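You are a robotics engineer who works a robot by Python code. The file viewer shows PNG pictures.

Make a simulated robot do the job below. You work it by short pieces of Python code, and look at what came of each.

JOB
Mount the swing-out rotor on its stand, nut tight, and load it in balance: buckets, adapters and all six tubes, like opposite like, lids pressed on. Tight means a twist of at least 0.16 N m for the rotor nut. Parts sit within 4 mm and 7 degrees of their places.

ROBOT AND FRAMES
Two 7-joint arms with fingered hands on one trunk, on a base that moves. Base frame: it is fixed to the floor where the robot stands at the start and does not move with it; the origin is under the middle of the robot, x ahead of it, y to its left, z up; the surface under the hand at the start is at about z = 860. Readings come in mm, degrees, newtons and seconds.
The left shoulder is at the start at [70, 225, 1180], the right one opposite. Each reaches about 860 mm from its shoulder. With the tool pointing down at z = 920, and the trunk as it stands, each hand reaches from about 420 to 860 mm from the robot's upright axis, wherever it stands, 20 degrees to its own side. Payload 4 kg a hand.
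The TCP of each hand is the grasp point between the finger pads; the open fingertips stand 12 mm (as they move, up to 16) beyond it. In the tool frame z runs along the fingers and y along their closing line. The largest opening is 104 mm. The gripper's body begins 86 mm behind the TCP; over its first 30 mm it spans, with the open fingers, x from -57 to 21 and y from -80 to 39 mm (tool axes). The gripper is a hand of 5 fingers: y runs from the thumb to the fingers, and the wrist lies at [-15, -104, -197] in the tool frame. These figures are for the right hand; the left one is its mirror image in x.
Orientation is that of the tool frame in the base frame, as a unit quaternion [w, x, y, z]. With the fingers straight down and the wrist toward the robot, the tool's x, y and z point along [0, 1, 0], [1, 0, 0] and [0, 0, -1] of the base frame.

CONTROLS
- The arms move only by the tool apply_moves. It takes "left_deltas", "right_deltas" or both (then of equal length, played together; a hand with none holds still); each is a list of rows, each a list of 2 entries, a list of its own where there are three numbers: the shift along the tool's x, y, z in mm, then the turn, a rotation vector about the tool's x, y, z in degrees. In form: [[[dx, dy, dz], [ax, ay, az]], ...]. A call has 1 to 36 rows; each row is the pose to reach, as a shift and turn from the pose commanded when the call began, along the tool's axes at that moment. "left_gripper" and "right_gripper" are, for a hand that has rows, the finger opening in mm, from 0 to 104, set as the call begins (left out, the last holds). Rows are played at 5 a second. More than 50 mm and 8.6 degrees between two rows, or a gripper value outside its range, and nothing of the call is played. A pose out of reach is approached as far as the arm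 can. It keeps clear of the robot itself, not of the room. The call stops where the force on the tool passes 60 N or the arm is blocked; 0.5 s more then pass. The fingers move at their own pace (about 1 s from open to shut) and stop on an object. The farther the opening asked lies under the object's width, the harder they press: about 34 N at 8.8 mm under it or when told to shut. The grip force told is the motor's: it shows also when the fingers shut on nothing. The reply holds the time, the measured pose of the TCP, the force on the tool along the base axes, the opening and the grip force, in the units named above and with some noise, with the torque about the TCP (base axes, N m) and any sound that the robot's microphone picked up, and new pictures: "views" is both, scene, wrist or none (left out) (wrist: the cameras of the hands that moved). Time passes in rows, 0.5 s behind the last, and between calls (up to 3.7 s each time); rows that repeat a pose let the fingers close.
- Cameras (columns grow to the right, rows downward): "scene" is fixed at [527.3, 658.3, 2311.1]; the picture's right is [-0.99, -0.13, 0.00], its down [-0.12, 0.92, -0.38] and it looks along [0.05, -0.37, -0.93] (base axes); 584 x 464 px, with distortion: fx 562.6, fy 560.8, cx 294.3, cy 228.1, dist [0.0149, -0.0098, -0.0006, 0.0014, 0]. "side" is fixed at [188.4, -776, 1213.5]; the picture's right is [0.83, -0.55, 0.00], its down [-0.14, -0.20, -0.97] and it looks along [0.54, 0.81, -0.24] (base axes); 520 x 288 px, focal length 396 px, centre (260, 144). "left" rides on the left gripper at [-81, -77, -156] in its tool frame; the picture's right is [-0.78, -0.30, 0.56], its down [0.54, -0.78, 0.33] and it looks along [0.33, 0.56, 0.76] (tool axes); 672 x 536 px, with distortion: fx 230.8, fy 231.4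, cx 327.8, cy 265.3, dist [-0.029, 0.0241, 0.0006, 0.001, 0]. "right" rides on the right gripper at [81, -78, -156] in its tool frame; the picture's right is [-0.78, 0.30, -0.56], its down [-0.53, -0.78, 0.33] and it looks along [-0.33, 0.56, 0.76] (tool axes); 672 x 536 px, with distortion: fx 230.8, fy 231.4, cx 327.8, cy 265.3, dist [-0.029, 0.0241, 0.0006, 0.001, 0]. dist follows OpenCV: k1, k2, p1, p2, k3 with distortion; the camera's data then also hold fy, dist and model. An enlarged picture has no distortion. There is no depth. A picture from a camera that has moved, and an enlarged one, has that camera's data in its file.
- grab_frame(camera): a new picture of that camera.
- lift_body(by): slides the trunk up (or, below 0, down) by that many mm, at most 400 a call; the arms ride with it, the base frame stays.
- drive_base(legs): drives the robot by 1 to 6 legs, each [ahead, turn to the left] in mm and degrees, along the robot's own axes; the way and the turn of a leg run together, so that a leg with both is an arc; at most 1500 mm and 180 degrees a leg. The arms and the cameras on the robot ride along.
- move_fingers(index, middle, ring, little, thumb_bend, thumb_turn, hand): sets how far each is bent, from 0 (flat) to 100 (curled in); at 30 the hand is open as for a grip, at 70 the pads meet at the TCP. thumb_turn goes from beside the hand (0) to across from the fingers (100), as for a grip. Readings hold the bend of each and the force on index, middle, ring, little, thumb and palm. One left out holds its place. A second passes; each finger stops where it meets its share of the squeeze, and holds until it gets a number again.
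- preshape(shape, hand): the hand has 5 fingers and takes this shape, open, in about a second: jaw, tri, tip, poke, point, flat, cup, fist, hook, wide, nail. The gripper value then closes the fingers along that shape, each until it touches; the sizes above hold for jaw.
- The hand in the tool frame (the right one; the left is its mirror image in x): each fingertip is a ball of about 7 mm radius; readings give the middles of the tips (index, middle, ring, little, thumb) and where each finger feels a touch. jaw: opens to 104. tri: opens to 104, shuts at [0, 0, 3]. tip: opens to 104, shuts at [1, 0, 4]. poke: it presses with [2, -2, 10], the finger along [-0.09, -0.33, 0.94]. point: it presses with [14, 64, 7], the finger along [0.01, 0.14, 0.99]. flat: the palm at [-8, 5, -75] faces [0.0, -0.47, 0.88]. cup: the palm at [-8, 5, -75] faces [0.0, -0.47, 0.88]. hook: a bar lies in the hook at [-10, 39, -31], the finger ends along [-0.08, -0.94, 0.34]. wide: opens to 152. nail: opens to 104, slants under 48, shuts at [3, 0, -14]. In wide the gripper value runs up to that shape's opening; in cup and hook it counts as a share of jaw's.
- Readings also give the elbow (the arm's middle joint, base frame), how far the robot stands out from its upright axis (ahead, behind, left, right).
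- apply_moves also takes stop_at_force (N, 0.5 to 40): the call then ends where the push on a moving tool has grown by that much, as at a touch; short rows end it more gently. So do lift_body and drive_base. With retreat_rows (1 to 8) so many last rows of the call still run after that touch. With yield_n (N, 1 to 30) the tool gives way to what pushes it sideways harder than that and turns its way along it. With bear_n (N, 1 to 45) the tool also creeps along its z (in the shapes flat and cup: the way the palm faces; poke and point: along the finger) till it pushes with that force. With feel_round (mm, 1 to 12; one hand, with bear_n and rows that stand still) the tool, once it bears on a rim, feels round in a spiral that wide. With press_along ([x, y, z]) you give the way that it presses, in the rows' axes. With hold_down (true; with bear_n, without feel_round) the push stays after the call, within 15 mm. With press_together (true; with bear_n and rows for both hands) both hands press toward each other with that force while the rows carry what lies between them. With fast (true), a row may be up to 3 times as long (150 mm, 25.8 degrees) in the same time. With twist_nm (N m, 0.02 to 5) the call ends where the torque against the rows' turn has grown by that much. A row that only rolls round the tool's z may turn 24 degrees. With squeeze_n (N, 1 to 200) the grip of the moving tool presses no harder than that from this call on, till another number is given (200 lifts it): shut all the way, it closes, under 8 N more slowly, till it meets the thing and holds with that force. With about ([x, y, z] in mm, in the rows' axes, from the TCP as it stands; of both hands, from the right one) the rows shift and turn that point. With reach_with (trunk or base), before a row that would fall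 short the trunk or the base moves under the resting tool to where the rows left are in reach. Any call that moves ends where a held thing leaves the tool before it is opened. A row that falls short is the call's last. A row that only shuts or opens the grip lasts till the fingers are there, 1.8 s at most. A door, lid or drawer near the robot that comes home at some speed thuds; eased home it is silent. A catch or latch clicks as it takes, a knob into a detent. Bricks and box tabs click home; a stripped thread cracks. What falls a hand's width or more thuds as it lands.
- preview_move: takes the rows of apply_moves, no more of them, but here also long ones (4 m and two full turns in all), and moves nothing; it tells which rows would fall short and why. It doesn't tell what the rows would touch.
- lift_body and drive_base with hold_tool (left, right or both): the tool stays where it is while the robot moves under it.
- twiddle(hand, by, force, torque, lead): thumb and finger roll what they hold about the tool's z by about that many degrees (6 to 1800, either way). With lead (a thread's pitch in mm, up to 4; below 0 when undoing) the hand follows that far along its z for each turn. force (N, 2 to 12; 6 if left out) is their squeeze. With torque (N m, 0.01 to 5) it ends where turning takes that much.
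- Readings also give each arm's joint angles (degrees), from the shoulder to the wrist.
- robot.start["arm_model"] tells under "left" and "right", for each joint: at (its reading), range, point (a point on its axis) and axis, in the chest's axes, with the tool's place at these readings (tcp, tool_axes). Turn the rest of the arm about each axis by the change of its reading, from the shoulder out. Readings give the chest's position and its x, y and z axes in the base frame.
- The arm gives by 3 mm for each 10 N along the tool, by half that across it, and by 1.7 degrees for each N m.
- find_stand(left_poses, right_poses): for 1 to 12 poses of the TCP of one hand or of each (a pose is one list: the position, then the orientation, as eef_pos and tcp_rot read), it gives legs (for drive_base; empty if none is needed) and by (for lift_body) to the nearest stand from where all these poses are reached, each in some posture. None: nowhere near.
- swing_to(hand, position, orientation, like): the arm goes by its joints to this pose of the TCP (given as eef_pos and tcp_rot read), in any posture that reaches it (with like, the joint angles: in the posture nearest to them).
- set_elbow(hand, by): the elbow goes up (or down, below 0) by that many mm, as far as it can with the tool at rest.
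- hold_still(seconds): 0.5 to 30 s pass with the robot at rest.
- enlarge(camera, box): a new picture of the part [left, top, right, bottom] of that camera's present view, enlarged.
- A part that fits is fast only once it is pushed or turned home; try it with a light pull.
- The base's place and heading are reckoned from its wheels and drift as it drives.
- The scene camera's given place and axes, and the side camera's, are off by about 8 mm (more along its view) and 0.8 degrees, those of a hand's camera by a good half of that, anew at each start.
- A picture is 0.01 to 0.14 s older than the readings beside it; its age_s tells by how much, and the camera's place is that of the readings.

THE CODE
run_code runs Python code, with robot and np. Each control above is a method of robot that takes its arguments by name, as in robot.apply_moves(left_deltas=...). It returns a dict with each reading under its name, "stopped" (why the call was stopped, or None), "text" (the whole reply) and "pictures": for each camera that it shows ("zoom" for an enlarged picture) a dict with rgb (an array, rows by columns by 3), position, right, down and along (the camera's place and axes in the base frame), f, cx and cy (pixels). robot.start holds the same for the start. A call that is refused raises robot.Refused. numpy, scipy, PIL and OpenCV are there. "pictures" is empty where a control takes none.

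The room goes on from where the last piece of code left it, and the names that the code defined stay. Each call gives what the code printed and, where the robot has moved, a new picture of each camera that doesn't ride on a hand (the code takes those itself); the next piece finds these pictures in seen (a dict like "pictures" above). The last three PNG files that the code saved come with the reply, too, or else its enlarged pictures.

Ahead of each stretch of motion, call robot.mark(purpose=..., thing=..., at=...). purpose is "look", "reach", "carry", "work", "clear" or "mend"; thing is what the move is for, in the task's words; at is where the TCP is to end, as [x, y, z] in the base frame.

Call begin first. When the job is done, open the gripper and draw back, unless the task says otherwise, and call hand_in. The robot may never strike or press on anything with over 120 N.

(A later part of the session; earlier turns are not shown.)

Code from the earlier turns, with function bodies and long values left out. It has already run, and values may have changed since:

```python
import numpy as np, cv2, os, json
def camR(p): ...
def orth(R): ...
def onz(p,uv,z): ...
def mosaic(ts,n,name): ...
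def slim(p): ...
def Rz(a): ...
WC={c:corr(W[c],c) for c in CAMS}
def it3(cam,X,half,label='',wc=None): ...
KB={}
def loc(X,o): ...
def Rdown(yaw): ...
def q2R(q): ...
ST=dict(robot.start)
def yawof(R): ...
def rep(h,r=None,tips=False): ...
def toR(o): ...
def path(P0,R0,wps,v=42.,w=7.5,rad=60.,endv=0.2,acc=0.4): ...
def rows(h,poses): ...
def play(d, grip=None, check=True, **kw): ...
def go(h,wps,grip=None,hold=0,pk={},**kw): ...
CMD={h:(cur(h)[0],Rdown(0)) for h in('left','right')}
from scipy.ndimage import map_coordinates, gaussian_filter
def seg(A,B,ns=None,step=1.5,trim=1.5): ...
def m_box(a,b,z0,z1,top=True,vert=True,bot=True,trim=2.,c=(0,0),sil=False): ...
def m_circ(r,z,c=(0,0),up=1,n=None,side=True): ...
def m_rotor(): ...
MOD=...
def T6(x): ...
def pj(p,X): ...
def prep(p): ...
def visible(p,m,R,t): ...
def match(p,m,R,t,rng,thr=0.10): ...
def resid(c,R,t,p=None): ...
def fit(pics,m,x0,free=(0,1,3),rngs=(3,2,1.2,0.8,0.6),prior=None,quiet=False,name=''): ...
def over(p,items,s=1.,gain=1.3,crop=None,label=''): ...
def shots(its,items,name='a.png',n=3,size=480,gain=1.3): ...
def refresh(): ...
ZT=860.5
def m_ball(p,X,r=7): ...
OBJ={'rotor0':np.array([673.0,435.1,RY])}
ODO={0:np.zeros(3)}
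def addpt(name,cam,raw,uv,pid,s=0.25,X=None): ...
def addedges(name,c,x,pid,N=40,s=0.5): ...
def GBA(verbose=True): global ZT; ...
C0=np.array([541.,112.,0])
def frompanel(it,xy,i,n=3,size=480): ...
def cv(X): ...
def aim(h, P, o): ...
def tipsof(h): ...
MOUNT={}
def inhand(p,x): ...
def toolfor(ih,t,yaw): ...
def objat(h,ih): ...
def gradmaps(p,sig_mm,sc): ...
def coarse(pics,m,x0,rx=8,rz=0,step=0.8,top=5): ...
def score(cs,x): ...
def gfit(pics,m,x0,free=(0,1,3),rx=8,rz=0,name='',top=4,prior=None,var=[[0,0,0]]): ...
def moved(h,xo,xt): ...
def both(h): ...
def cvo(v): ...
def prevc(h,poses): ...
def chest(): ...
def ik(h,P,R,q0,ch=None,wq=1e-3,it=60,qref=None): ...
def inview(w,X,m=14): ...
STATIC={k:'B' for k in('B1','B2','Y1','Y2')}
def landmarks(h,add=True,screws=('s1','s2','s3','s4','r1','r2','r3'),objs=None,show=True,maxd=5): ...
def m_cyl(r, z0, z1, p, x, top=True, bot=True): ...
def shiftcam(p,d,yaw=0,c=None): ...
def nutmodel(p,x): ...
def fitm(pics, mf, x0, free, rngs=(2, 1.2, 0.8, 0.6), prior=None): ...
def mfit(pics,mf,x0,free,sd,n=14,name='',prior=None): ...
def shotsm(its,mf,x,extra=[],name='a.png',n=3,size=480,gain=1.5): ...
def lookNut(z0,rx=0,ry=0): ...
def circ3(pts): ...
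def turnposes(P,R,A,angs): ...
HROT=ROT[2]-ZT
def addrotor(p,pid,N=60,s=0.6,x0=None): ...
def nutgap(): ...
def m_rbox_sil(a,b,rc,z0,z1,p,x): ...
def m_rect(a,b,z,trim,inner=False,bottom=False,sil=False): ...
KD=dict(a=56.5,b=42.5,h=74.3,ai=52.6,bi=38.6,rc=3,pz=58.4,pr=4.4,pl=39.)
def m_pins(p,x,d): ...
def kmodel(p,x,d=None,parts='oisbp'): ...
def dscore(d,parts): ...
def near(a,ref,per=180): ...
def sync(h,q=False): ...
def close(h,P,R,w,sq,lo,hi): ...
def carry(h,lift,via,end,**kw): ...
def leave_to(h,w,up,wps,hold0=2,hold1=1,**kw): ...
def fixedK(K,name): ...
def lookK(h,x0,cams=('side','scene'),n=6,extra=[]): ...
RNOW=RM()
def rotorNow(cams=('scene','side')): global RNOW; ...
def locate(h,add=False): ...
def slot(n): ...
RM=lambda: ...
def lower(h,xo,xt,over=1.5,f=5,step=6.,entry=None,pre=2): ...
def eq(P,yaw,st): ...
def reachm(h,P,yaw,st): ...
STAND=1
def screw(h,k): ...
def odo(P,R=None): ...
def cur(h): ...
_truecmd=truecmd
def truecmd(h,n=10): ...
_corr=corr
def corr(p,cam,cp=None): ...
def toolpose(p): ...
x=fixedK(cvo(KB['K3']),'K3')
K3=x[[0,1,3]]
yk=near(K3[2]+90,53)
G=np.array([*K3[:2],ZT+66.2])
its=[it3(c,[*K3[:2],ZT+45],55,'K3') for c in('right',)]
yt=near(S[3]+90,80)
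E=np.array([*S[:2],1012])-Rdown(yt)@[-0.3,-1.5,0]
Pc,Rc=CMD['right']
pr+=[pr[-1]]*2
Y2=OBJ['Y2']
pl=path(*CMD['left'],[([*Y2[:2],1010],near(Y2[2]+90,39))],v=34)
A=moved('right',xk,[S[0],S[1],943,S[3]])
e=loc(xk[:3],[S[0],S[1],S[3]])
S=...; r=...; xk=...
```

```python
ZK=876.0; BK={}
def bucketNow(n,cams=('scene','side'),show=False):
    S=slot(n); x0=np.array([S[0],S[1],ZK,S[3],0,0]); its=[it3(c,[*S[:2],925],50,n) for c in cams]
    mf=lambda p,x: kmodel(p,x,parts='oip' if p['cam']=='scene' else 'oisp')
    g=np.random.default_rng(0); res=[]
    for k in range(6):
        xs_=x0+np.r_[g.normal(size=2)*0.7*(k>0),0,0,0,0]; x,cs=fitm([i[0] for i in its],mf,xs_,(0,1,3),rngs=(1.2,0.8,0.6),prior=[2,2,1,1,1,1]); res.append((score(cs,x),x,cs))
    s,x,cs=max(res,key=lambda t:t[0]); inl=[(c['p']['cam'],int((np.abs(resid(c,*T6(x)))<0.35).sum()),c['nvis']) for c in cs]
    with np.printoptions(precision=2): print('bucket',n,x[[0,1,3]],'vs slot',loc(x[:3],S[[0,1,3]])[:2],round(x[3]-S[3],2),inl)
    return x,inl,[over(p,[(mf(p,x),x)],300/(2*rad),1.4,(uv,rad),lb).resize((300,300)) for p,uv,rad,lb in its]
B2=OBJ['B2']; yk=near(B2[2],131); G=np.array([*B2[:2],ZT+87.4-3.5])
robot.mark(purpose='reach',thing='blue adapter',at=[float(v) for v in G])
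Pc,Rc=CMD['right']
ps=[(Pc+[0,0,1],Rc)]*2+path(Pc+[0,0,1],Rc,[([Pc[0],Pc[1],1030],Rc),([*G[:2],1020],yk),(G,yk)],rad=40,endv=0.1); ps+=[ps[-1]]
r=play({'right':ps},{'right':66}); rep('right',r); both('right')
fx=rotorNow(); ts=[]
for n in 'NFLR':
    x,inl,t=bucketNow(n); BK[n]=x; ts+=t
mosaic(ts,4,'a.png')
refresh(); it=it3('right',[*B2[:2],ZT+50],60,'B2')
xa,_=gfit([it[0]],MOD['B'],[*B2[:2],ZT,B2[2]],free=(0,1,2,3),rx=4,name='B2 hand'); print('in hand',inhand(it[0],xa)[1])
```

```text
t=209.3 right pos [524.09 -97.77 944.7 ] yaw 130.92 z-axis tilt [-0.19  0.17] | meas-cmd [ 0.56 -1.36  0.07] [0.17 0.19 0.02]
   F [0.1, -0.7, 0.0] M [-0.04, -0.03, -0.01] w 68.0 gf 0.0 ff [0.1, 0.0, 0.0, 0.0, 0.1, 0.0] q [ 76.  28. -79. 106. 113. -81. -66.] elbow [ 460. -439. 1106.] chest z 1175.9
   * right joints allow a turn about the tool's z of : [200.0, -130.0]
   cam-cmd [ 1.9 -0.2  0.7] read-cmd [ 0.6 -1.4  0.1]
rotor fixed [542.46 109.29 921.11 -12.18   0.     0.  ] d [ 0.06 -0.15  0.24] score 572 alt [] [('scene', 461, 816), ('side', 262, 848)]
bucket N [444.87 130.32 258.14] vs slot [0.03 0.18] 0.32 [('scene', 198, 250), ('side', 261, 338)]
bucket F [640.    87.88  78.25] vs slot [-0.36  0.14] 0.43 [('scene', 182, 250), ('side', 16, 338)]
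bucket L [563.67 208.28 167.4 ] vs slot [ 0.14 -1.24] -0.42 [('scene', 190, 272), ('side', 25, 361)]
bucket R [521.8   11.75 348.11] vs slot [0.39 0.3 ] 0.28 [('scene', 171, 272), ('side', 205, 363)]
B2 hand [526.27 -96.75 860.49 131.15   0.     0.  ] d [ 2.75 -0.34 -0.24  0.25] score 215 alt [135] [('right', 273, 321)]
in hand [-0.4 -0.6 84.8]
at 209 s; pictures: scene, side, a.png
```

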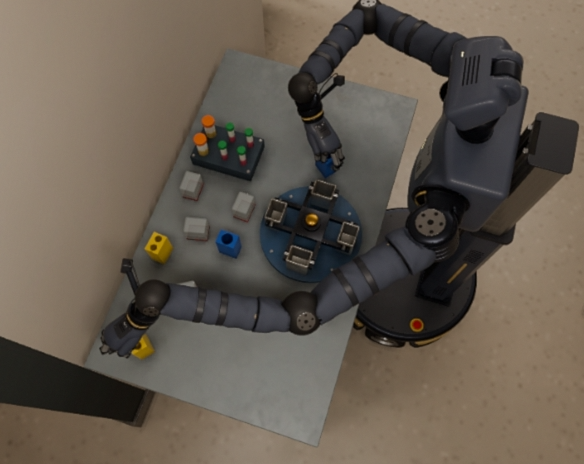

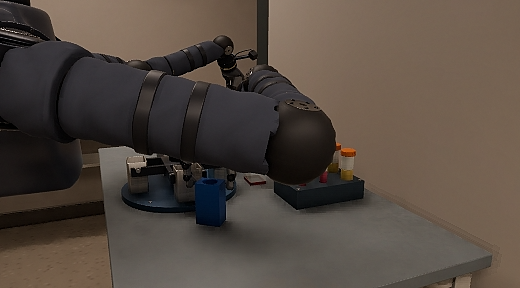

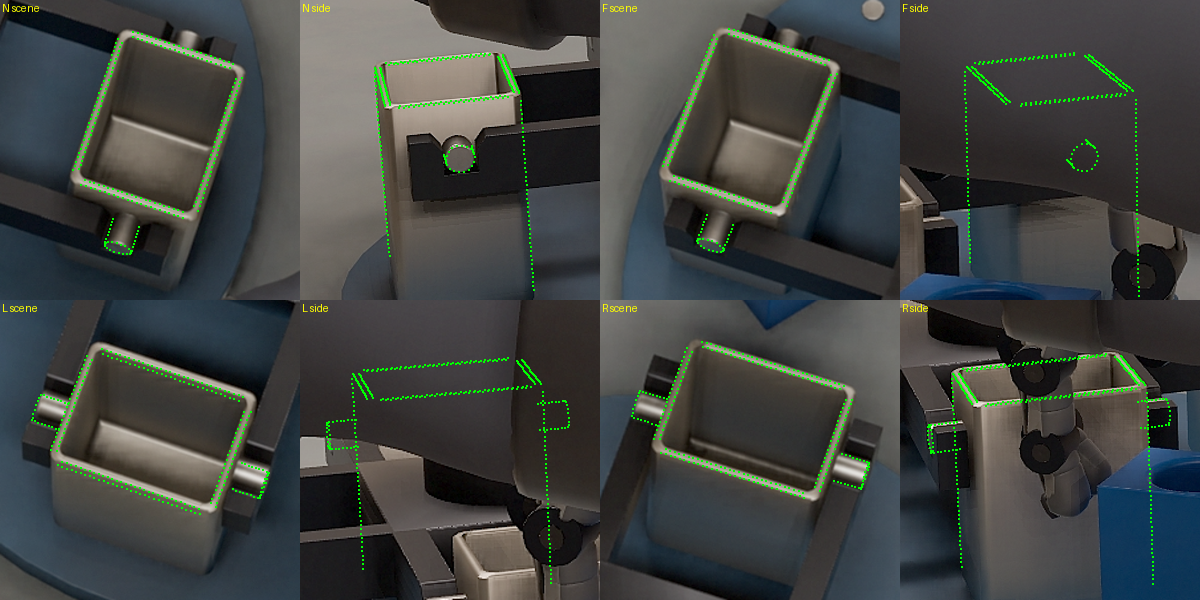

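```python
def rimfit(pics,x0,rng=2.0,name=''):
    # bright band of the bucket's rim, 2 mm wide, by a matched filter
    a,b=(KD['a']+KD['ai'])/4,(KD['b']+KD['bi'])/4; pts=[];nr=[]
    for s in(1,-1):
        for t in np.arange(-23,23.1,1.5): pts.append([t,s*b]); nr.append([0,s])
        for t in np.arange(-16,16.1,1.5): pts.append([s*a,t]); nr.append([s,0])
    pts=np.array(pts);nr=np.array(nr,float); offs=np.array([-1.9,-1.5,-0.6,0,0.6,1.5,1.9])
    Q=np.concatenate([pts[:,None,:]+offs[None,:,None]*nr[:,None,:],np.full((len(pts),7,1),KD['h']-0.5)],2).reshape(-1,3)
    gs=[prep(p)[0] for p in pics]
    def sc(x):
        X=Q@Rz(x[2]).T+[x[0],x[1],x0[2]]; S=0
        for p,g in zip(pics,gs):
            uv,_=pj(p,X); v=map_coordinates(g,[uv[:,1],uv[:,0]],order=1,mode='nearest').reshape(-1,7)
            m=v[:,2:5].mean(1); S+=np.mean(np.tanh(np.maximum(np.minimum(m-v[:,:2].mean(1),m-v[:,5:].mean(1)),0)/2.0)+0.5*np.tanh((m-0.5*(v[:,:2].mean(1)+v[:,5:].mean(1)))/2.0))
        return S
    best=max(((sc([x0[0]+dx,x0[1]+dy,x0[3]]),dx,dy) for dx in np.arange(-rng,rng+.01,0.4) for dy in np.arange(-rng,rng+.01,0.4)))
    from scipy.optimize import minimize
    s0=np.array([x0[0]+best[1],x0[1]+best[2],x0[3]])
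    r=minimize(lambda x:-sc(x),s0,method='Nelder-Mead',options=dict(initial_simplex=np.vstack([s0,s0+np.eye(3)*0.4]),xatol=0.02,fatol=1e-4))
    return np.array([r.x[0],r.x[1],x0[2],r.x[2],0,0]),-r.fun
def bucketNow(n,keep=0.35):
    S=slot(n); it=it3('scene',[*S[:2],950],42,n); x,s=rimfit([it[0]],[S[0],S[1],ZK,S[3]])
    with np.printoptions(precision=2): print('bucket',n,x[[0,1,3]],'vs slot',loc(x[:3],S[[0,1,3]])[:2],round(x[3]-S[3],2),'score',round(s,2))
    if s>keep: BK[n]=x; BKREL[n]=np.r_[loc(x[:3],S[[0,1,3]])[:2],x[3]-S[3]]
    return over(it[0],[(kmodel(it[0],x,parts='oip'),x)],300/(2*it[2]),1.4,(it[1],it[2]),n).resize((300,300))
BKREL={}
def bucket(n):
    S=slot(n); d=BKREL[n]; return np.array([*(S[:2]+(Rz(S[3])@[d[0],d[1],0])[:2]),ZK,S[3]+d[2],0,0])
mosaic([bucketNow(n) for n in 'NFLR'],4,'b.png')
STATIC.pop('B2')
Pc,Rc=CMD['right']; close('right',Pc+[0,0,-0.5],Rc,30,18,43,55)
refresh(); it=it3('right',[*B2[:2],ZT+50],60,'B2')
xa,_=gfit([it[0]],MOD['B'],[*B2[:2],ZT,B2[2]],free=range(6),rx=4,name='B2 hand'); IH=inhand(it[0],xa); print('in hand',IH[1])
```

```text
bucket N [444.89 130.2  257.6 ] vs slot [0.14 0.22] -0.22 score 1.39
bucket F [640.14  87.83  78.29] vs slot [-0.38 -0.01] 0.47 score 1.34
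bucket L [563.13 206.53 167.49] vs slot [0.3  0.59] -0.33 score 1.34
bucket R [521.59  11.45 348.19] vs slot [ 0.24 -0.04] 0.36 score 1.31
t=210.8 right pos [523.99 -97.47 944.8 ] yaw 130.92 z-axis tilt [-0.19  0.17] | meas-cmd [ 0.46 -1.06  0.67] [0.17 0.19 0.02]
   F [-0.8, -0.4, 0.0] M [-0.02, 0.02, 0.03] w 43.9 gf 18.1 ff [8.7, 9.1, 0.1, 0.0, 17.5, 0.0] q [ 76.  28. -79. 106. 113. -81. -66.] elbow [ 460. -439. 1106.] chest z 1175.9
   tips [[9.0, 29.0, 4.0], [-7.8, 29.7, 4.1], [-24.2, -6.5, -62.4], [-35.8, -7.9, -68.2], [0.0, -31.5, 3.3]]
   * right_touch : [[9.4, 25.3, 3.6], [-8.1, 24.3, 4.3], None, None, [-0.5, -25.3, 2.6]]
   * right joints allow a turn about the tool's z of : [200.0, -130.0]
B2 hand [526.69 -96.69 860.18 130.73  -0.11  -0.05] d [ 3.16 -0.28 -0.55 -0.17 -0.11 -0.05] score 217 alt [81] [('right', 274, 321)]
in hand [-0.7 -1.2 85.3]
at 211 s; pictures: scene, side, b.png
```

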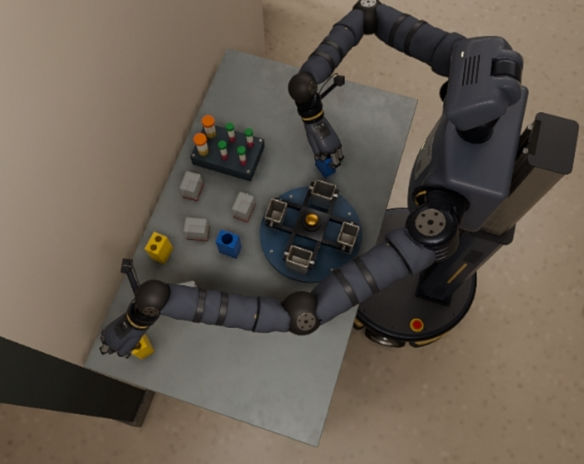

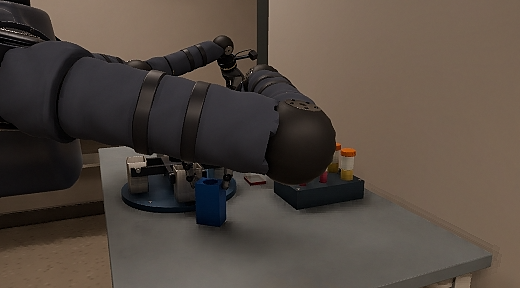

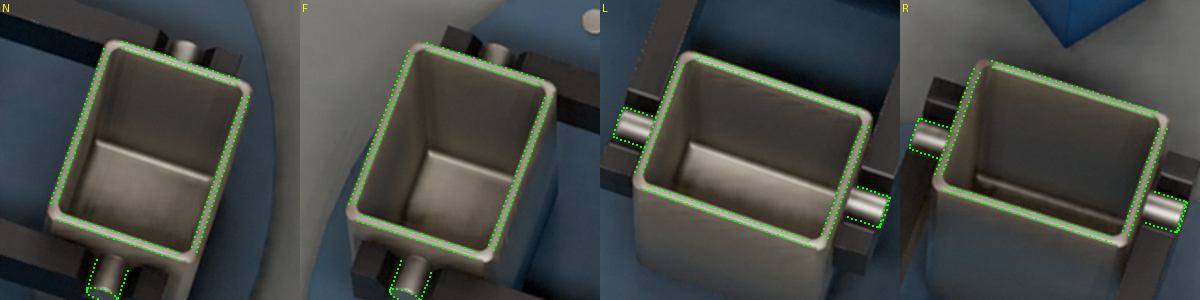

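```python
def hoverpose(ih,T,z,ref):
    Ro=ih[0]; # choose the half turn of the target that gives a tool yaw near ref
    best=min(((abs((yawof(Rz(T[3]+k)@Ro.T)-ref+180)%360-180),k) for k in(0,180)))[1]
    return toolfor(ih,[T[0],T[1],z],T[3]+best),T[3]+best
def lookA(h,x0,cams=('side','scene'),model='B',show=True,T=None):
    fx=locate(h); C=np.array([x0[0],x0[1],x0[2]+35])
    its=[fx(it3(h,C,62,'A'))]+[it3(c,C,62,'A') for c in cams]
    xh,_=gfit([its[0][0]],MOD[model],x0,free=range(6),rx=4,rz=3,top=3,name='hand')
    xk,cs=fit([i[0] for i in its],MOD[model],xh,free=range(6),rngs=(1.2,0.8,0.6),name='all')
    Pt,Rt=toolpose(its[0][0]); 
    if show: shots(its,[(MOD[model],xk)]+([(m_rect(KD['ai'],KD['bi'],KD['h'],2,inner=True),T)] if T is not None else []),size=420,gain=1.5)
    return xk,its
T=bucket('N'); (P,R),ty=hoverpose(IH,T,956,78); print(T,P,yawof(R))
robot.mark(purpose='carry',thing='blue adapter',at=[float(T[0]),float(T[1]),963.])
carry('right',1068,[(P+[0,0,24],R)],(P,R),rad=35); both('right')
x0=[T[0],T[1],956,ty]
xa,its=lookA('right',x0,T=T); print(loc(xa[:3],T[[0,1,3]]),xa[3]-ty)
```

```text
[444.9 130.2 876.  257.6   0.    0. ] [ 444.3  131.4 1041.3] 77.62053186005036
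t=214.4 right pos [ 446.    132.64 1040.6 ] yaw 77.56 z-axis tilt [-0.09  0.24] | meas-cmd [ 1.72  1.23 -0.67] [ 0.16  0.25 -0.06]
   F [0.5, 0.1, -1.6] M [0.01, 0.01, 0.0] w 43.6 gf 17.9 ff [8.6, 8.4, 0.0, 0.0, 17.1, 0.0] q [105.  -2. -88. 117.  82. -53.  39.] elbow [ 514. -272. 1263.] chest z 1175.4
   * left_mean force : [0.21, -0.08, 0.07]
   * right_mean force : [0.01, -0.02, -0.48]
   * right_touch : [[10.0, 25.5, 4.4], [-9.8, 24.7, 4.0], None, None, [0.1, -25.5, 2.0]]
   * right joints allow a turn about the tool's z of : [40.0, -90.0]
   cam-cmd [ 1.3  0.6 -0.8] read-cmd [ 1.7  1.2 -0.7]
  rotor right [543.25 109.16 920.61 -12.12   0.     0.  ] d [ 0.79 -0.14 -0.49  0.05] score 262 alt [] [('right', 331, 765)]
hand [445.25 130.66 956.03 437.8   -0.2    0.31] d [ 0.36  0.45  0.03  0.2  -0.2   0.31] score 248 alt [] [('right', 281, 321)]
all [445.12 130.62 956.42 437.55  -0.19  -0.1 ] d [-0.13 -0.04  0.39 -0.25  0.01 -0.4 ] [('right', 235, 321), ('side', 272, 321), ('scene', 79, 235)]
[ -0.5   0.1 956.4] -0.05228785864665042
at 214 s; pictures: scene, side, a.png
```

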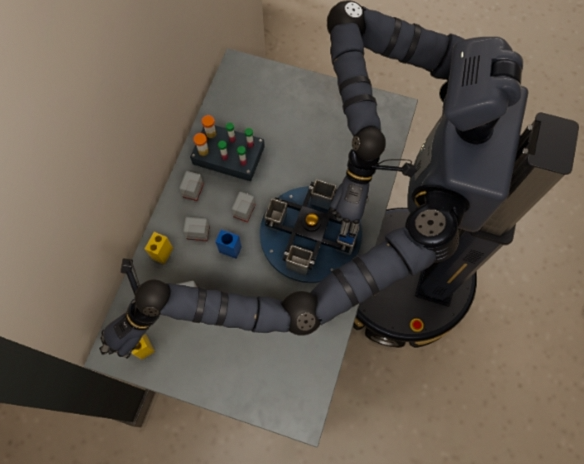

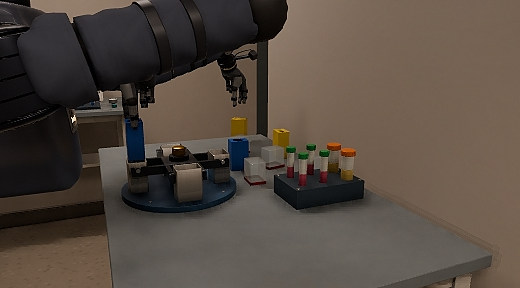

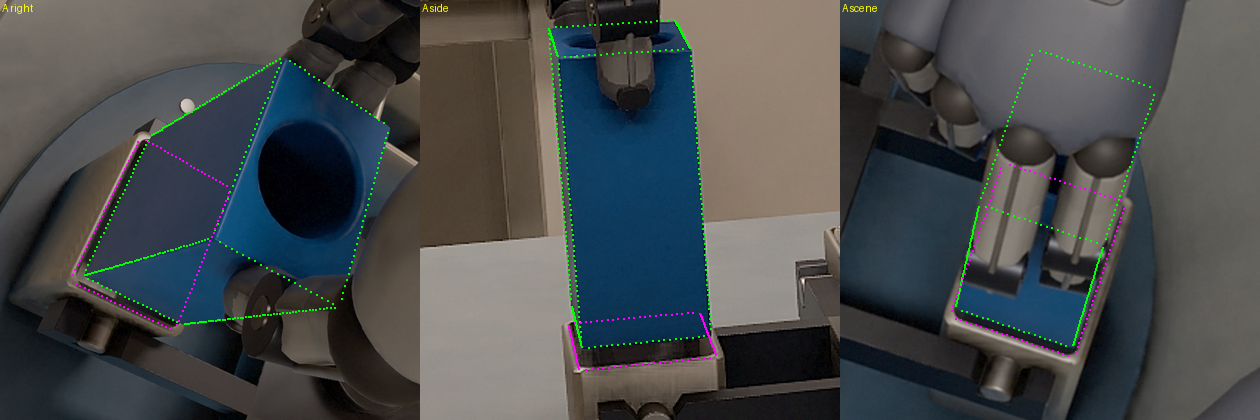

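```python
def putA(h,xa,n,model='B',cams=('side','scene')):
    T=bucket(n); ty=near(T[3],xa[3]); zr=ZK+KD['h']
    xo=xa.copy(); xo[:2]=T[:2]+0.6*(xa[:2]-T[:2]) if np.linalg.norm(xa[:2]-T[:2])<1.5 else xa[:2]
    A=moved(h,xo,[T[0],T[1],(xa[2]+zr+2.5)/2,ty]); B=moved(h,xo,[T[0],T[1],zr+2.5,ty])
    r=play({h:[A,B]}); rep(h,r)
    xa,its=lookA(h,[T[0],T[1],zr+2.5,ty],cams,model,T=T); e=loc(xa[:3],T[[0,1,3]]); print('error',e,xa[3]-ty)
    if np.abs(e[:2]).max()>1.8 or abs(xa[3]-ty)>1.2: return xa,False
    r=lower(h,xa,[T[0],T[1],ZK+2.2,ty],entry=zr,pre=1,f=5,over=2)
    z=cur(h)[0][2]-IH[1][2]; print('bottom at',z)
    return xa,z<ZK+5
xa,ok=putA('right',xa,'N'); print(ok)
```

```text
t=215.3 right pos [ 444.2   131.65 1037.3 ] yaw 77.56 z-axis tilt [-0.09  0.24] | meas-cmd [-0.08  0.77 -0.25] [-0.03  0.15 -0.11]
   F [-0.6, 0.5, -0.5] M [0.02, 0.0, -0.02] w 43.6 gf 17.8 ff [8.6, 8.5, 0.0, 0.0, 17.1, 0.0] q [105.  -2. -88. 117.  81. -53.  40.] elbow [ 518. -272. 1259.] chest z 1175.4
   * right_touch : [[9.3, 24.4, 3.7], [-9.3, 24.8, 3.8], None, None, [0.0, -26.6, 3.5]]
   * right joints allow a turn about the tool's z of : [40.0, -90.0]
  rotor right [544.29 110.22 920.71 -12.1    0.     0.  ] d [ 1.83  0.93 -0.4   0.08] score 251 alt [] [('right', 322, 768)]
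hand [444.46 130.28 952.64 437.79  -0.18   0.25] d [-0.43  0.08 -0.06  0.19 -0.18  0.25] score 248 alt [] [('right', 279, 321)]
all [444.23 130.24 953.28 437.64   0.1   -0.08] d [-0.23 -0.05  0.65 -0.15  0.29 -0.34] [('right', 265, 321), ('side', 286, 321), ('scene', 103, 235)]
error [  0.1  -0.7 953.3] 0.039057464329857794
t=219.9 right pos [444.79 129.95 962.9 ] yaw 77.56 z-axis tilt [-0.09  0.24] | meas-cmd [0. 0. 0.] [0. 0. 0.]
   F [0.0, 0.3, 1.3] M [-0.01, 0.0, 0.06] w 43.6 gf 17.9 ff [9.5, 8.6, 0.1, 0.0, 17.8, 0.0] q [ 89.  -3. -91. 118.  66. -59.  40.] elbow [ 523. -270. 1165.] chest z 1170.9
   STOPPED: stopped in row 18 (right hand): the force on the tool changed by as much as was asked; the commanded pose now lies on the row's line, as far along as the tool got
   * right_touch : [[8.2, 24.8, 3.9], [-8.5, 25.7, 4.1], None, None, [-0.4, -25.9, 2.7]]
   * right joints allow a turn about the tool's z of : [40.0, -100.0]
   * stopped in row 18 (right hand) : the force on the tool changed by as much as was asked; the commanded pose now lies on the row's line, as far along as the tool got
   sync right [ 0.3  0.8 -0.4] [-0.07, -0.18, 0.07] 0.36
bottom at 877.6310070842915
True
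at 220 s; pictures: scene, side, a.png
```

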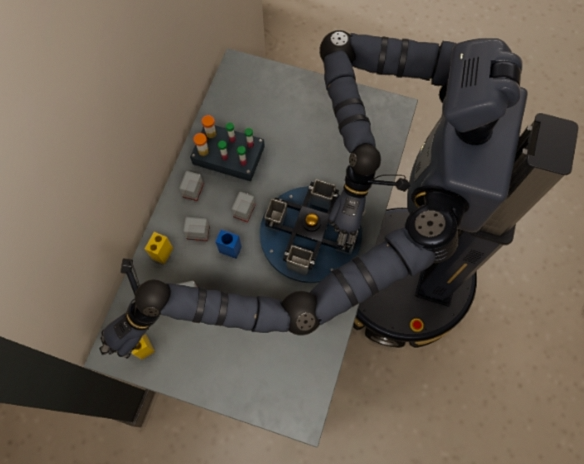

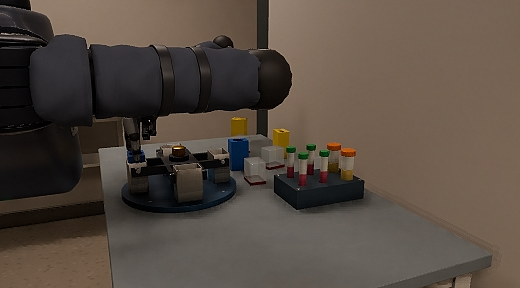

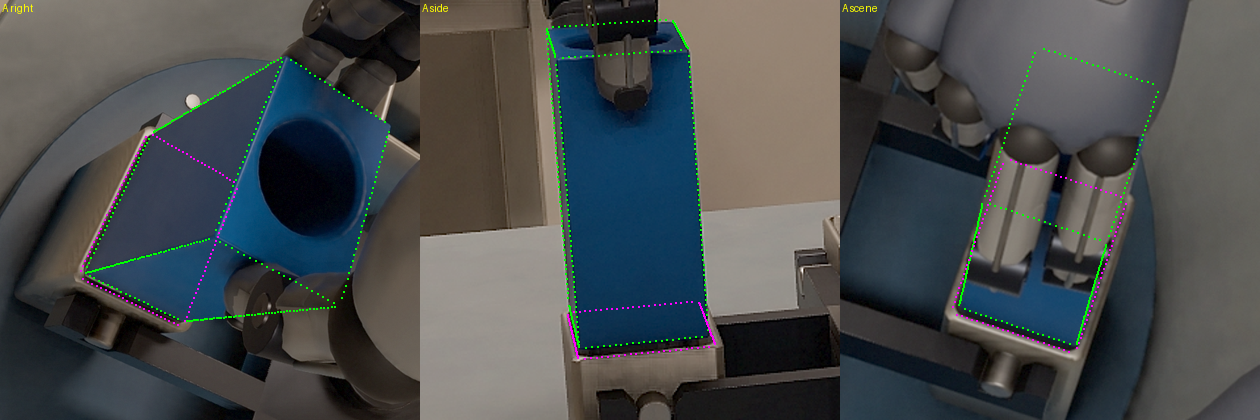

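```python
robot.mark(purpose='clear',thing='blue adapter',at=[790,-170,1050])
leave_to('right',64,1040,[([790,-170,1050],30)],hold1=0,endv=0.3)
def graspA(h,name,yk,model='B'):
    O=OBJ[name]; refresh(); it=it3(h,[*O[:2],ZT+50],60,name)
    xa,_=gfit([it[0]],MOD[model],[*O[:2],ZT,O[2]],free=(0,1,2,3),rx=5,name=name+' hand'); ih=inhand(it[0],xa); print('in hand',ih[1]); return it,xa,ih
Y2=OBJ['Y2']; yk=near(Y2[2]+90,39); G=np.array([*Y2[:2],ZT+87.4-3.5])
robot.mark(purpose='reach',thing='yellow adapter',at=[float(v) for v in G])
sync('left')
r=go('left',[(G,yk)],grip=54,hold=1,pk=dict(v=22,endv=0.1,acc=0.3)); both('left')
it,xa,IH=graspA('left','Y2',yk)
fx=rotorNow(); ts=[bucketNow(n) for n in 'FLR']
S=bucket('N'); ia=[it3(c,[*S[:2],955],45,'N') for c in('scene','side')]
MOD['Btop']=m_box(50.9,36.9,73,87.4,bot=False)
xN,_=gfit([i[0] for i in ia],MOD['Btop'],[S[0],S[1],878,S[3]],free=(0,1,2,3),rx=2,rz=2,name='adapter N')
mosaic(ts+[over(p,[(MOD['Btop'],xN)],300/(2*rad),1.4,(uv,rad),lb).resize((300,300)) for p,uv,rad,lb in ia]+[over(it[0],[(MOD['B'],xa)],300/(2*it[2]),1.4,(it[1],it[2])).resize((300,300))],3,'a.png')
```

```text
t=224.6 right pos [ 790.19 -170.57 1050.9 ] yaw 30.26 z-axis tilt [-0.41 -0.03] | meas-cmd [ 0.19 -0.57  0.9 ] [-0.03  0.41  0.26]
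   F [0.7, 0.9, 0.0] M [-0.02, -0.01, 0.0] w 63.8 gf 0.0 ff [0.0, 0.0, 0.0, 0.0, 0.0, 0.0] q [ 94.  26. -83.  80.  84. -64.  14.] elbow [ 471. -431. 1195.] chest z 1172.3
   * right joints allow a turn about the tool's z of : [130.0, -70.0]
   sync left [-0.7  0.1  0.1] [0.01, 0.08, -0.24] 0.44
t=226.2 left pos [927.29 468.86 943.6 ] yaw 38.82 z-axis tilt [0. 0.] | meas-cmd [-1.3  -0.84 -1.03] [ 0.    0.   -0.22]
   F [0.1, -0.4, 0.6] M [-0.02, 0.01, -0.01] w 53.7 gf 0.0 ff [0.0, 0.1, 0.0, 0.1, 0.0, 0.0] q [ 65.  49. -38.  48.  33. -72.  39.] elbow [ 529.  393. 1091.] chest z 1172.3
   * left joints allow a turn about the tool's z of : [50.0, -40.0]
   cam-cmd [-1.6 -0.6 -1. ] read-cmd [-1.3 -0.8 -1. ]
Y2 hand [931.14 469.79 860.03 128.63   0.     0.  ] d [ 2.55  0.08 -0.7  -0.41] score 244 alt [] [('left', 287, 321)]
in hand [-2.   4.1 83.6]
rotor fixed [542.45 109.32 921.11 -11.81   0.     0.  ] d [-0.    0.03  0.37] score 739 alt [] [('scene', 446, 816), ('side', 463, 848)]
bucket F [640.25  88.6   78.62] vs slot [-0.27  0.03] 0.42 score 1.33
bucket L [562.52 206.72 167.88] vs slot [0.29 0.56] -0.31 score 1.34
bucket R [522.18  11.28 348.5 ] vs slot [ 0.22 -0.11] 0.31 score 1.36
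adapter N [444.6  129.04 879.27 257.62   0.     0.  ] d [-0.16 -0.56  1.27 -0.35] score 179 alt [120] [('scene', 90, 116), ('side', 115, 122)]
at 226 s; pictures: scene, side, a.png
```

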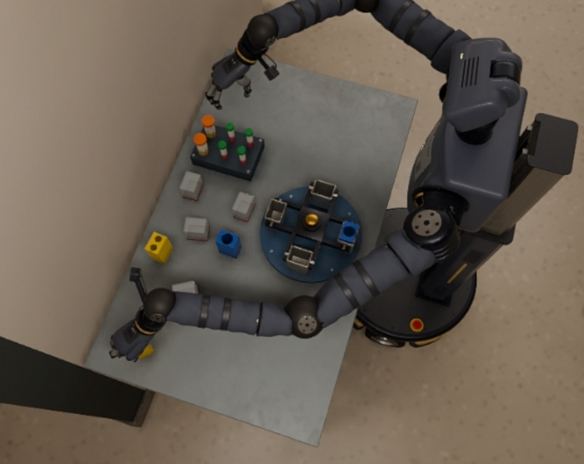

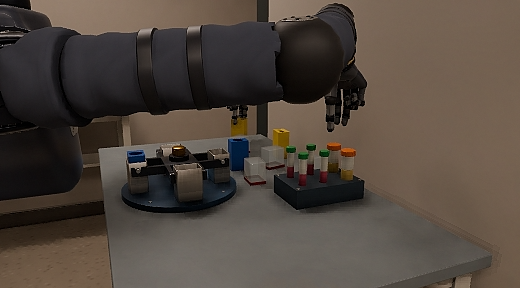

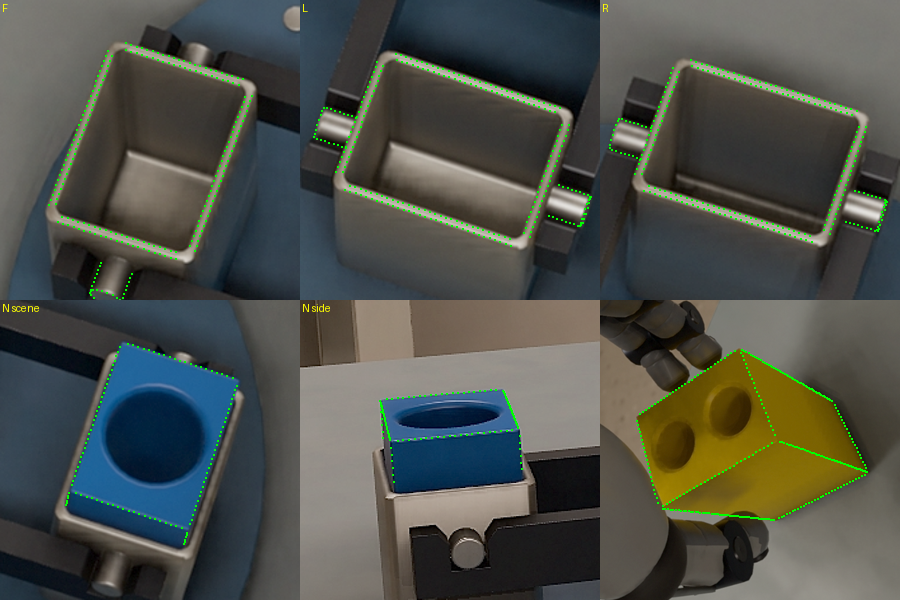

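```python
STATIC.pop('Y2')
Pc,Rc=CMD['left']; close('left',Pc+Rc@[-1.7,4.2,0],Rc,15,18,28,41)
it,xa,IH=graspA('left','Y2',yk)
xa,_=fit([it[0]],MOD['B'],xa,free=range(6),name='6dof'); IH=inhand(it[0],xa); print(IH[1])
T=bucket('L'); (P,R),ty=hoverpose(IH,T,956.5,-102); print(T,P,yawof(R))
robot.mark(purpose='carry',thing='yellow adapter',at=[float(T[0]),float(T[1]),963.])
Pc,Rc=CMD['left']; mid=(Pc+P)/2; mid[2]=1062
carry('left',1050,[(mid,(yawof(Rc)+yawof(R))/2),(P+[0,0,22],R)],(P,R),rad=40,w=8.2); both('left')
xa,its=lookA('left',[T[0],T[1],956.5,ty],T=T); print(loc(xa[:3],T[[0,1,3]]),xa[3]-ty)
```

```text
t=227.8 left pos [932.9  470.75 945.5 ] yaw 38.82 z-axis tilt [0. 0.] | meas-cmd [-0.02 -0.28  0.87] [ 0.    0.   -0.22]
   F [-0.4, -0.7, -0.3] M [0.0, 0.01, -0.03] w 29.7 gf 17.5 ff [8.7, 8.6, 0.1, 0.0, 17.2, 0.0] q [ 67.  48. -38.  45.  33. -71.  38.] elbow [ 534.  387. 1094.] chest z 1172.3
   tips [[-9.3, 22.0, 3.9], [8.2, 23.2, 4.2], [25.8, -6.2, -63.1], [35.5, -6.9, -68.2], [-0.7, -23.8, 2.7]]
   * left_touch : [[-9.2, 17.6, 3.9], [8.0, 17.5, 4.3], None, None, [-0.3, -18.8, 2.5]]
   * left joints allow a turn about the tool's z of : [50.0, -30.0]
Y2 hand [932.6  469.67 864.32 128.3    0.     0.  ] d [ 4.01 -0.04  3.59 -0.73] score 167 alt [] [('left', 202, 321)]
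in hand [-1.1 -1.3 80.9]
6dof [932.47 470.31 862.39 128.23  -0.23   0.57] d [-0.12  0.65 -1.93 -0.07 -0.23  0.57] [('left', 249, 321)]
[-0.5 -1.  82.8]
[562.5 206.7 876.  167.9   0.    0. ] [ 563.2  206.2 1039.3] -101.53291476226286
t=233.1 left pos [ 562.99  204.43 1040.3 ] yaw -101.52 z-axis tilt [-0.05 -0.46] | meas-cmd [-0.25 -1.73  1.01] [-0.12 -0.25  0.02]
   F [1.0, 0.1, -1.2] M [0.0, 0.04, 0.0] w 30.5 gf 17.9 ff [9.0, 8.5, 0.1, 0.0, 17.5, 0.0] q [ 33.  83. -17. 122. 124. -84. -52.] elbow [ 379.  509. 1144.] chest z 1172.7
   * left_mean force : [-0.3, -0.14, -1.59]
   * left_touch : [[-9.0, 18.5, 4.2], [8.6, 17.6, 3.2], None, None, [0.1, -18.9, 3.4]]
   * right_mean force : [-0.2, 0.14, 0.32]
   * left joints allow a turn about the tool's z of : [150.0, -60.0]
   cam-cmd [-0.4 -0.1  1. ] read-cmd [-0.3 -1.7  1. ]
  rotor left [542.88 111.19 921.16 -11.71   0.     0.  ] d [0.43 1.87 0.06 0.1 ] score 294 alt [] [('left', 370, 775)]
hand [560.64 205.2  958.51 348.53  -0.04   0.5 ] d [-1.88 -1.52  2.01  0.66 -0.04  0.5 ] score 238 alt [] [('left', 258, 321)]
all [561.05 204.72 956.87 348.46   0.4    0.53] d [ 0.41 -0.48 -1.64 -0.07  0.44  0.03] [('left', 254, 321), ('side', 251, 321), ('scene', 123, 321)]
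[  1.    2.3 956.9] 0.5840976338329824
at 233 s; pictures: scene, side, a.png
```

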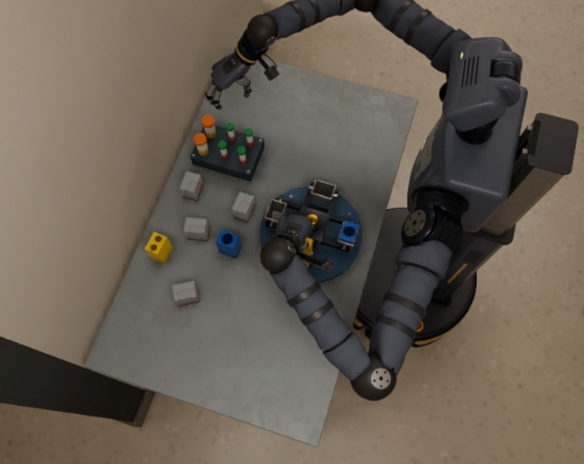

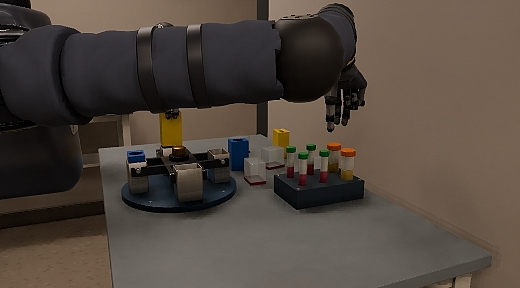

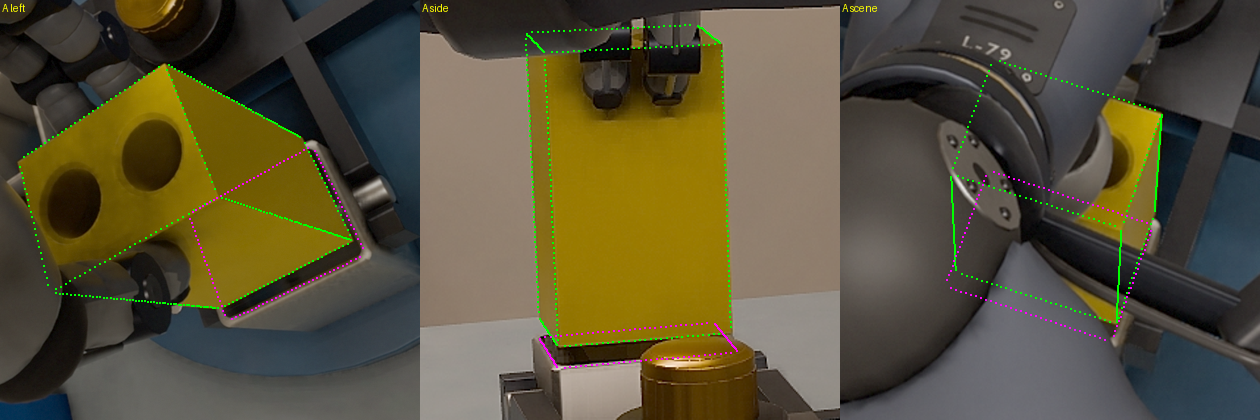

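```python
def putA(h,xa,n,model='B',cams=('side','scene')):
    T=bucket(n); ty=near(T[3],xa[3]); zr=ZK+KD['h']
    xo=xa.copy(); xo[:2]=T[:2]+0.7*(xa[:2]-T[:2])
    A=moved(h,xo,[T[0],T[1],(xa[2]+zr+2.5)/2,ty]); B=moved(h,xo,[T[0],T[1],zr+2.5,ty])
    r=play({h:[A,B]}); rep(h,r)
    xa,its=lookA(h,[T[0],T[1],zr+2.5,ty],cams,model,T=T); e=loc(xa[:3],T[[0,1,3]]); print('error',e,xa[3]-ty)
    if np.abs(e[:2]).max()>1.8 or abs(xa[3]-ty)>1.2: return xa,False
    dz=cur(h)[0][2]-xa[2]
    r=lower(h,xa,[T[0],T[1],ZK+3.2,ty],entry=zr,pre=1,f=5,over=1.5)
    z=cur(h)[0][2]-dz; print('bottom at',z)
    return xa,z<ZK+5.5
xa,ok=putA('left',xa,'L'); print(ok)
```

```text
t=234.7 left pos [ 562.8   208.23 1035.3 ] yaw -101.98 z-axis tilt [ 0.36 -0.96] | meas-cmd [-0.72  0.1   0.18] [-0.22 -0.13  0.15]
   F [-0.2, 0.3, -0.7] M [-0.02, 0.01, -0.01] w 30.5 gf 17.4 ff [9.0, 8.5, 0.0, 0.1, 17.5, 0.0] q [ 31.  85. -17. 122. 125. -82. -55.] elbow [ 374.  509. 1155.] chest z 1172.7
   * left_touch : [[-7.7, 17.4, 3.8], [8.0, 18.5, 4.0], None, None, [0.3, -18.9, 2.7]]
   * left joints allow a turn about the tool's z of : [150.0, -60.0]
  rotor left [541.8  110.92 920.23 -11.88   0.     0.  ] d [-0.65  1.6  -0.88 -0.08] score 293 alt [] [('left', 379, 776)]
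hand [562.05 207.59 954.41 348.03  -0.49   0.12] d [-0.47  0.87  1.71  0.15 -0.49  0.12] score 237 alt [189] [('left', 262, 321)]
all [562.46 207.07 952.79 347.91  -0.14   0.1 ] d [ 0.41 -0.52 -1.62 -0.12  0.36 -0.02] [('left', 253, 321), ('side', 254, 321), ('scene', 127, 321)]
error [  0.1  -0.3 952.8] 0.03407657997968272
t=238.8 left pos [561.4  207.84 961.6 ] yaw -101.98 z-axis tilt [ 0.47 -0.97] | meas-cmd [-2.04  0.25  1.56] [-0.37 -0.14  0.18]
   F [-0.2, 0.5, 3.4] M [0.01, -0.04, -0.06] w 29.9 gf 17.8 ff [8.6, 11.2, 0.0, 0.0, 17.8, 0.1] q [ 21.  88. -23. 123. 121. -69. -64.] elbow [ 362.  512. 1166.] chest z 1174.0
   * left_touch : [[-8.2, 17.5, 3.0], [9.0, 18.0, 6.2], None, None, [0.3, -20.3, 3.3]]
   * left joints allow a turn about the tool's z of : [150.0, -50.0]
bottom at 879.0895124297224
True
at 239 s; pictures: scene, side, a.png
```

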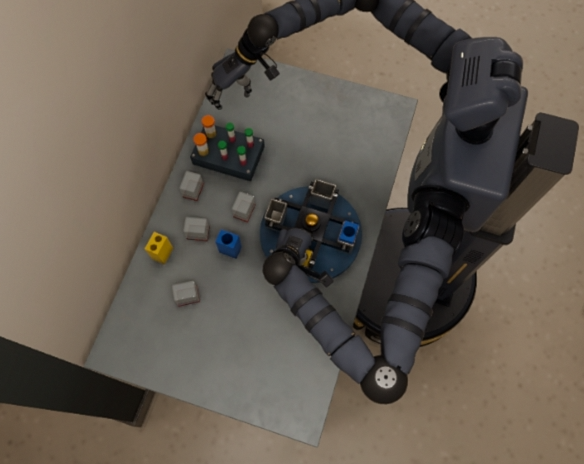

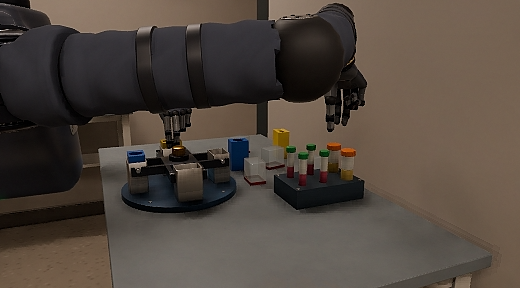

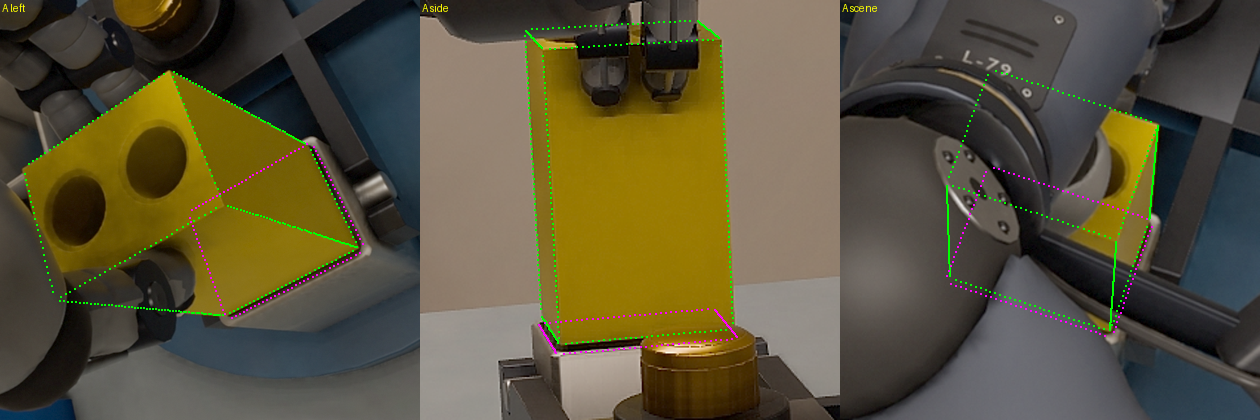

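```python
Y1=OBJ['Y1']; yk=near(Y1[2]+90,-16); G=np.array([Y1[0]+1,Y1[1],ZT+87.4-3.5])
robot.mark(purpose='reach',thing='yellow adapter',at=[float(v) for v in G])
leave_to('left',53,1025,[([*G[:2],1015],yk),(G,yk)],rad=40,w=8.2); both('left')
it,xa,IH=graspA('left','Y1',yk)
AN={'N':xN}
def adapterNow(n,cams=('scene','side')):
    S=bucket(n); ia=[it3(c,[*S[:2],955],45,n) for c in cams]
    x,cs=gfit([i[0] for i in ia],MOD['Btop'],[S[0],S[1],879.2,S[3]],free=(0,1,3),rx=1.6,top=2,name='adapter '+n); 
    if (np.abs(resid(cs[0],*T6(x)))<0.35).sum()>0.55*cs[0]['nvis']: AN[n]=x
    return [over(p,[(MOD['Btop'],x)],300/(2*rad),1.4,(uv,rad),lb).resize((300,300)) for p,uv,rad,lb in ia]
fx=rotorNow(); ts=[bucketNow(n) for n in 'FR']+adapterNow('L')
mosaic(ts+[over(it[0],[(MOD['B'],xa)],300/(2*it[2]),1.4,(it[1],it[2])).resize((300,300))],5,'a.png')
```

```text
Traceback (most recent call last):
  File "code89", line 4, in <module>
    leave_to('left',53,1025,[([*G[:2],1015],yk),(G,yk)],rad=40,w=8.2); both('left')
    ~~~~~~~~^^^^^^^^^^^^^^^^^^^^^^^^^^^^^^^^^^^^^^^^^^^^^^^^^^^^^^^^^
TypeError: leave_to() got multiple values for argument 'w'
at 239 s; pictures: none, as the robot has not moved
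```

```python
leave_to('left',53,1025,[([*G[:2],1015],yk),(G,yk)],rad=40); both('left')
it,xa,IH=graspA('left','Y1',yk)
AN={'N':xN}
def adapterNow(n,cams=('scene','side')):
    S=bucket(n); ia=[it3(c,[*S[:2],955],45,n) for c in cams]
    x,cs=gfit([i[0] for i in ia],MOD['Btop'],[S[0],S[1],879.2,S[3]],free=(0,1,3),rx=1.6,top=2,name='adapter '+n); 
    if (np.abs(resid(cs[0],*T6(x)))<0.35).sum()>0.55*cs[0]['nvis']: AN[n]=x
    return [over(p,[(MOD['Btop'],x)],300/(2*rad),1.4,(uv,rad),lb).resize((300,300)) for p,uv,rad,lb in ia]
fx=rotorNow(); ts=[bucketNow(n) for n in 'FR']+adapterNow('L')
mosaic(ts+[over(it[0],[(MOD['B'],xa)],300/(2*it[2]),1.4,(it[1],it[2])).resize((300,300))],5,'a.png')
```

```text
t=244.8 left pos [933.32 215.25 944.4 ] yaw -16.16 z-axis tilt [0.11 0.23] | meas-cmd [-1.03 -1.42 -0.23] [ 0.23 -0.11  0.  ]
   F [-0.2, 0.1, -0.1] M [-0.05, 0.02, -0.02] w 52.6 gf 0.0 ff [0.0, 0.0, 0.0, 0.1, 0.0, 0.0] q [ 63.  40. -41.  65.  54. -69.   5.] elbow [ 550.  351. 1068.] chest z 1172.3
   * left joints allow a turn about the tool's z of : [50.0, -100.0]
   cam-cmd [-1.1 -1.3 -0.4] read-cmd [-1.  -1.4 -0.2]
Y1 hand [934.96 215.73 860.16  73.66   0.     0.  ] d [ 1.61 -0.94 -0.57 -0.18] score 229 alt [] [('left', 272, 321)]
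in hand [ 0.6  1.6 84. ]
rotor fixed [542.49 109.32 921.11 -11.74   0.     0.  ] d [ 0.03 -0.    0.07] score 725 alt [] [('scene', 435, 816), ('side', 454, 848)]
bucket F [640.29  88.75  78.72] vs slot [-0.25  0.05] 0.46 score 1.33
bucket R [522.36  11.25 348.57] vs slot [ 0.24 -0.12] 0.31 score 1.36
adapter L [562.05 207.29 879.2  168.82   0.     0.  ] d [-0.39  0.55  0.87] score 160 alt [] [('scene', 70, 122), ('side', 118, 122)]
at 245 s; pictures: scene, side, a.png
```

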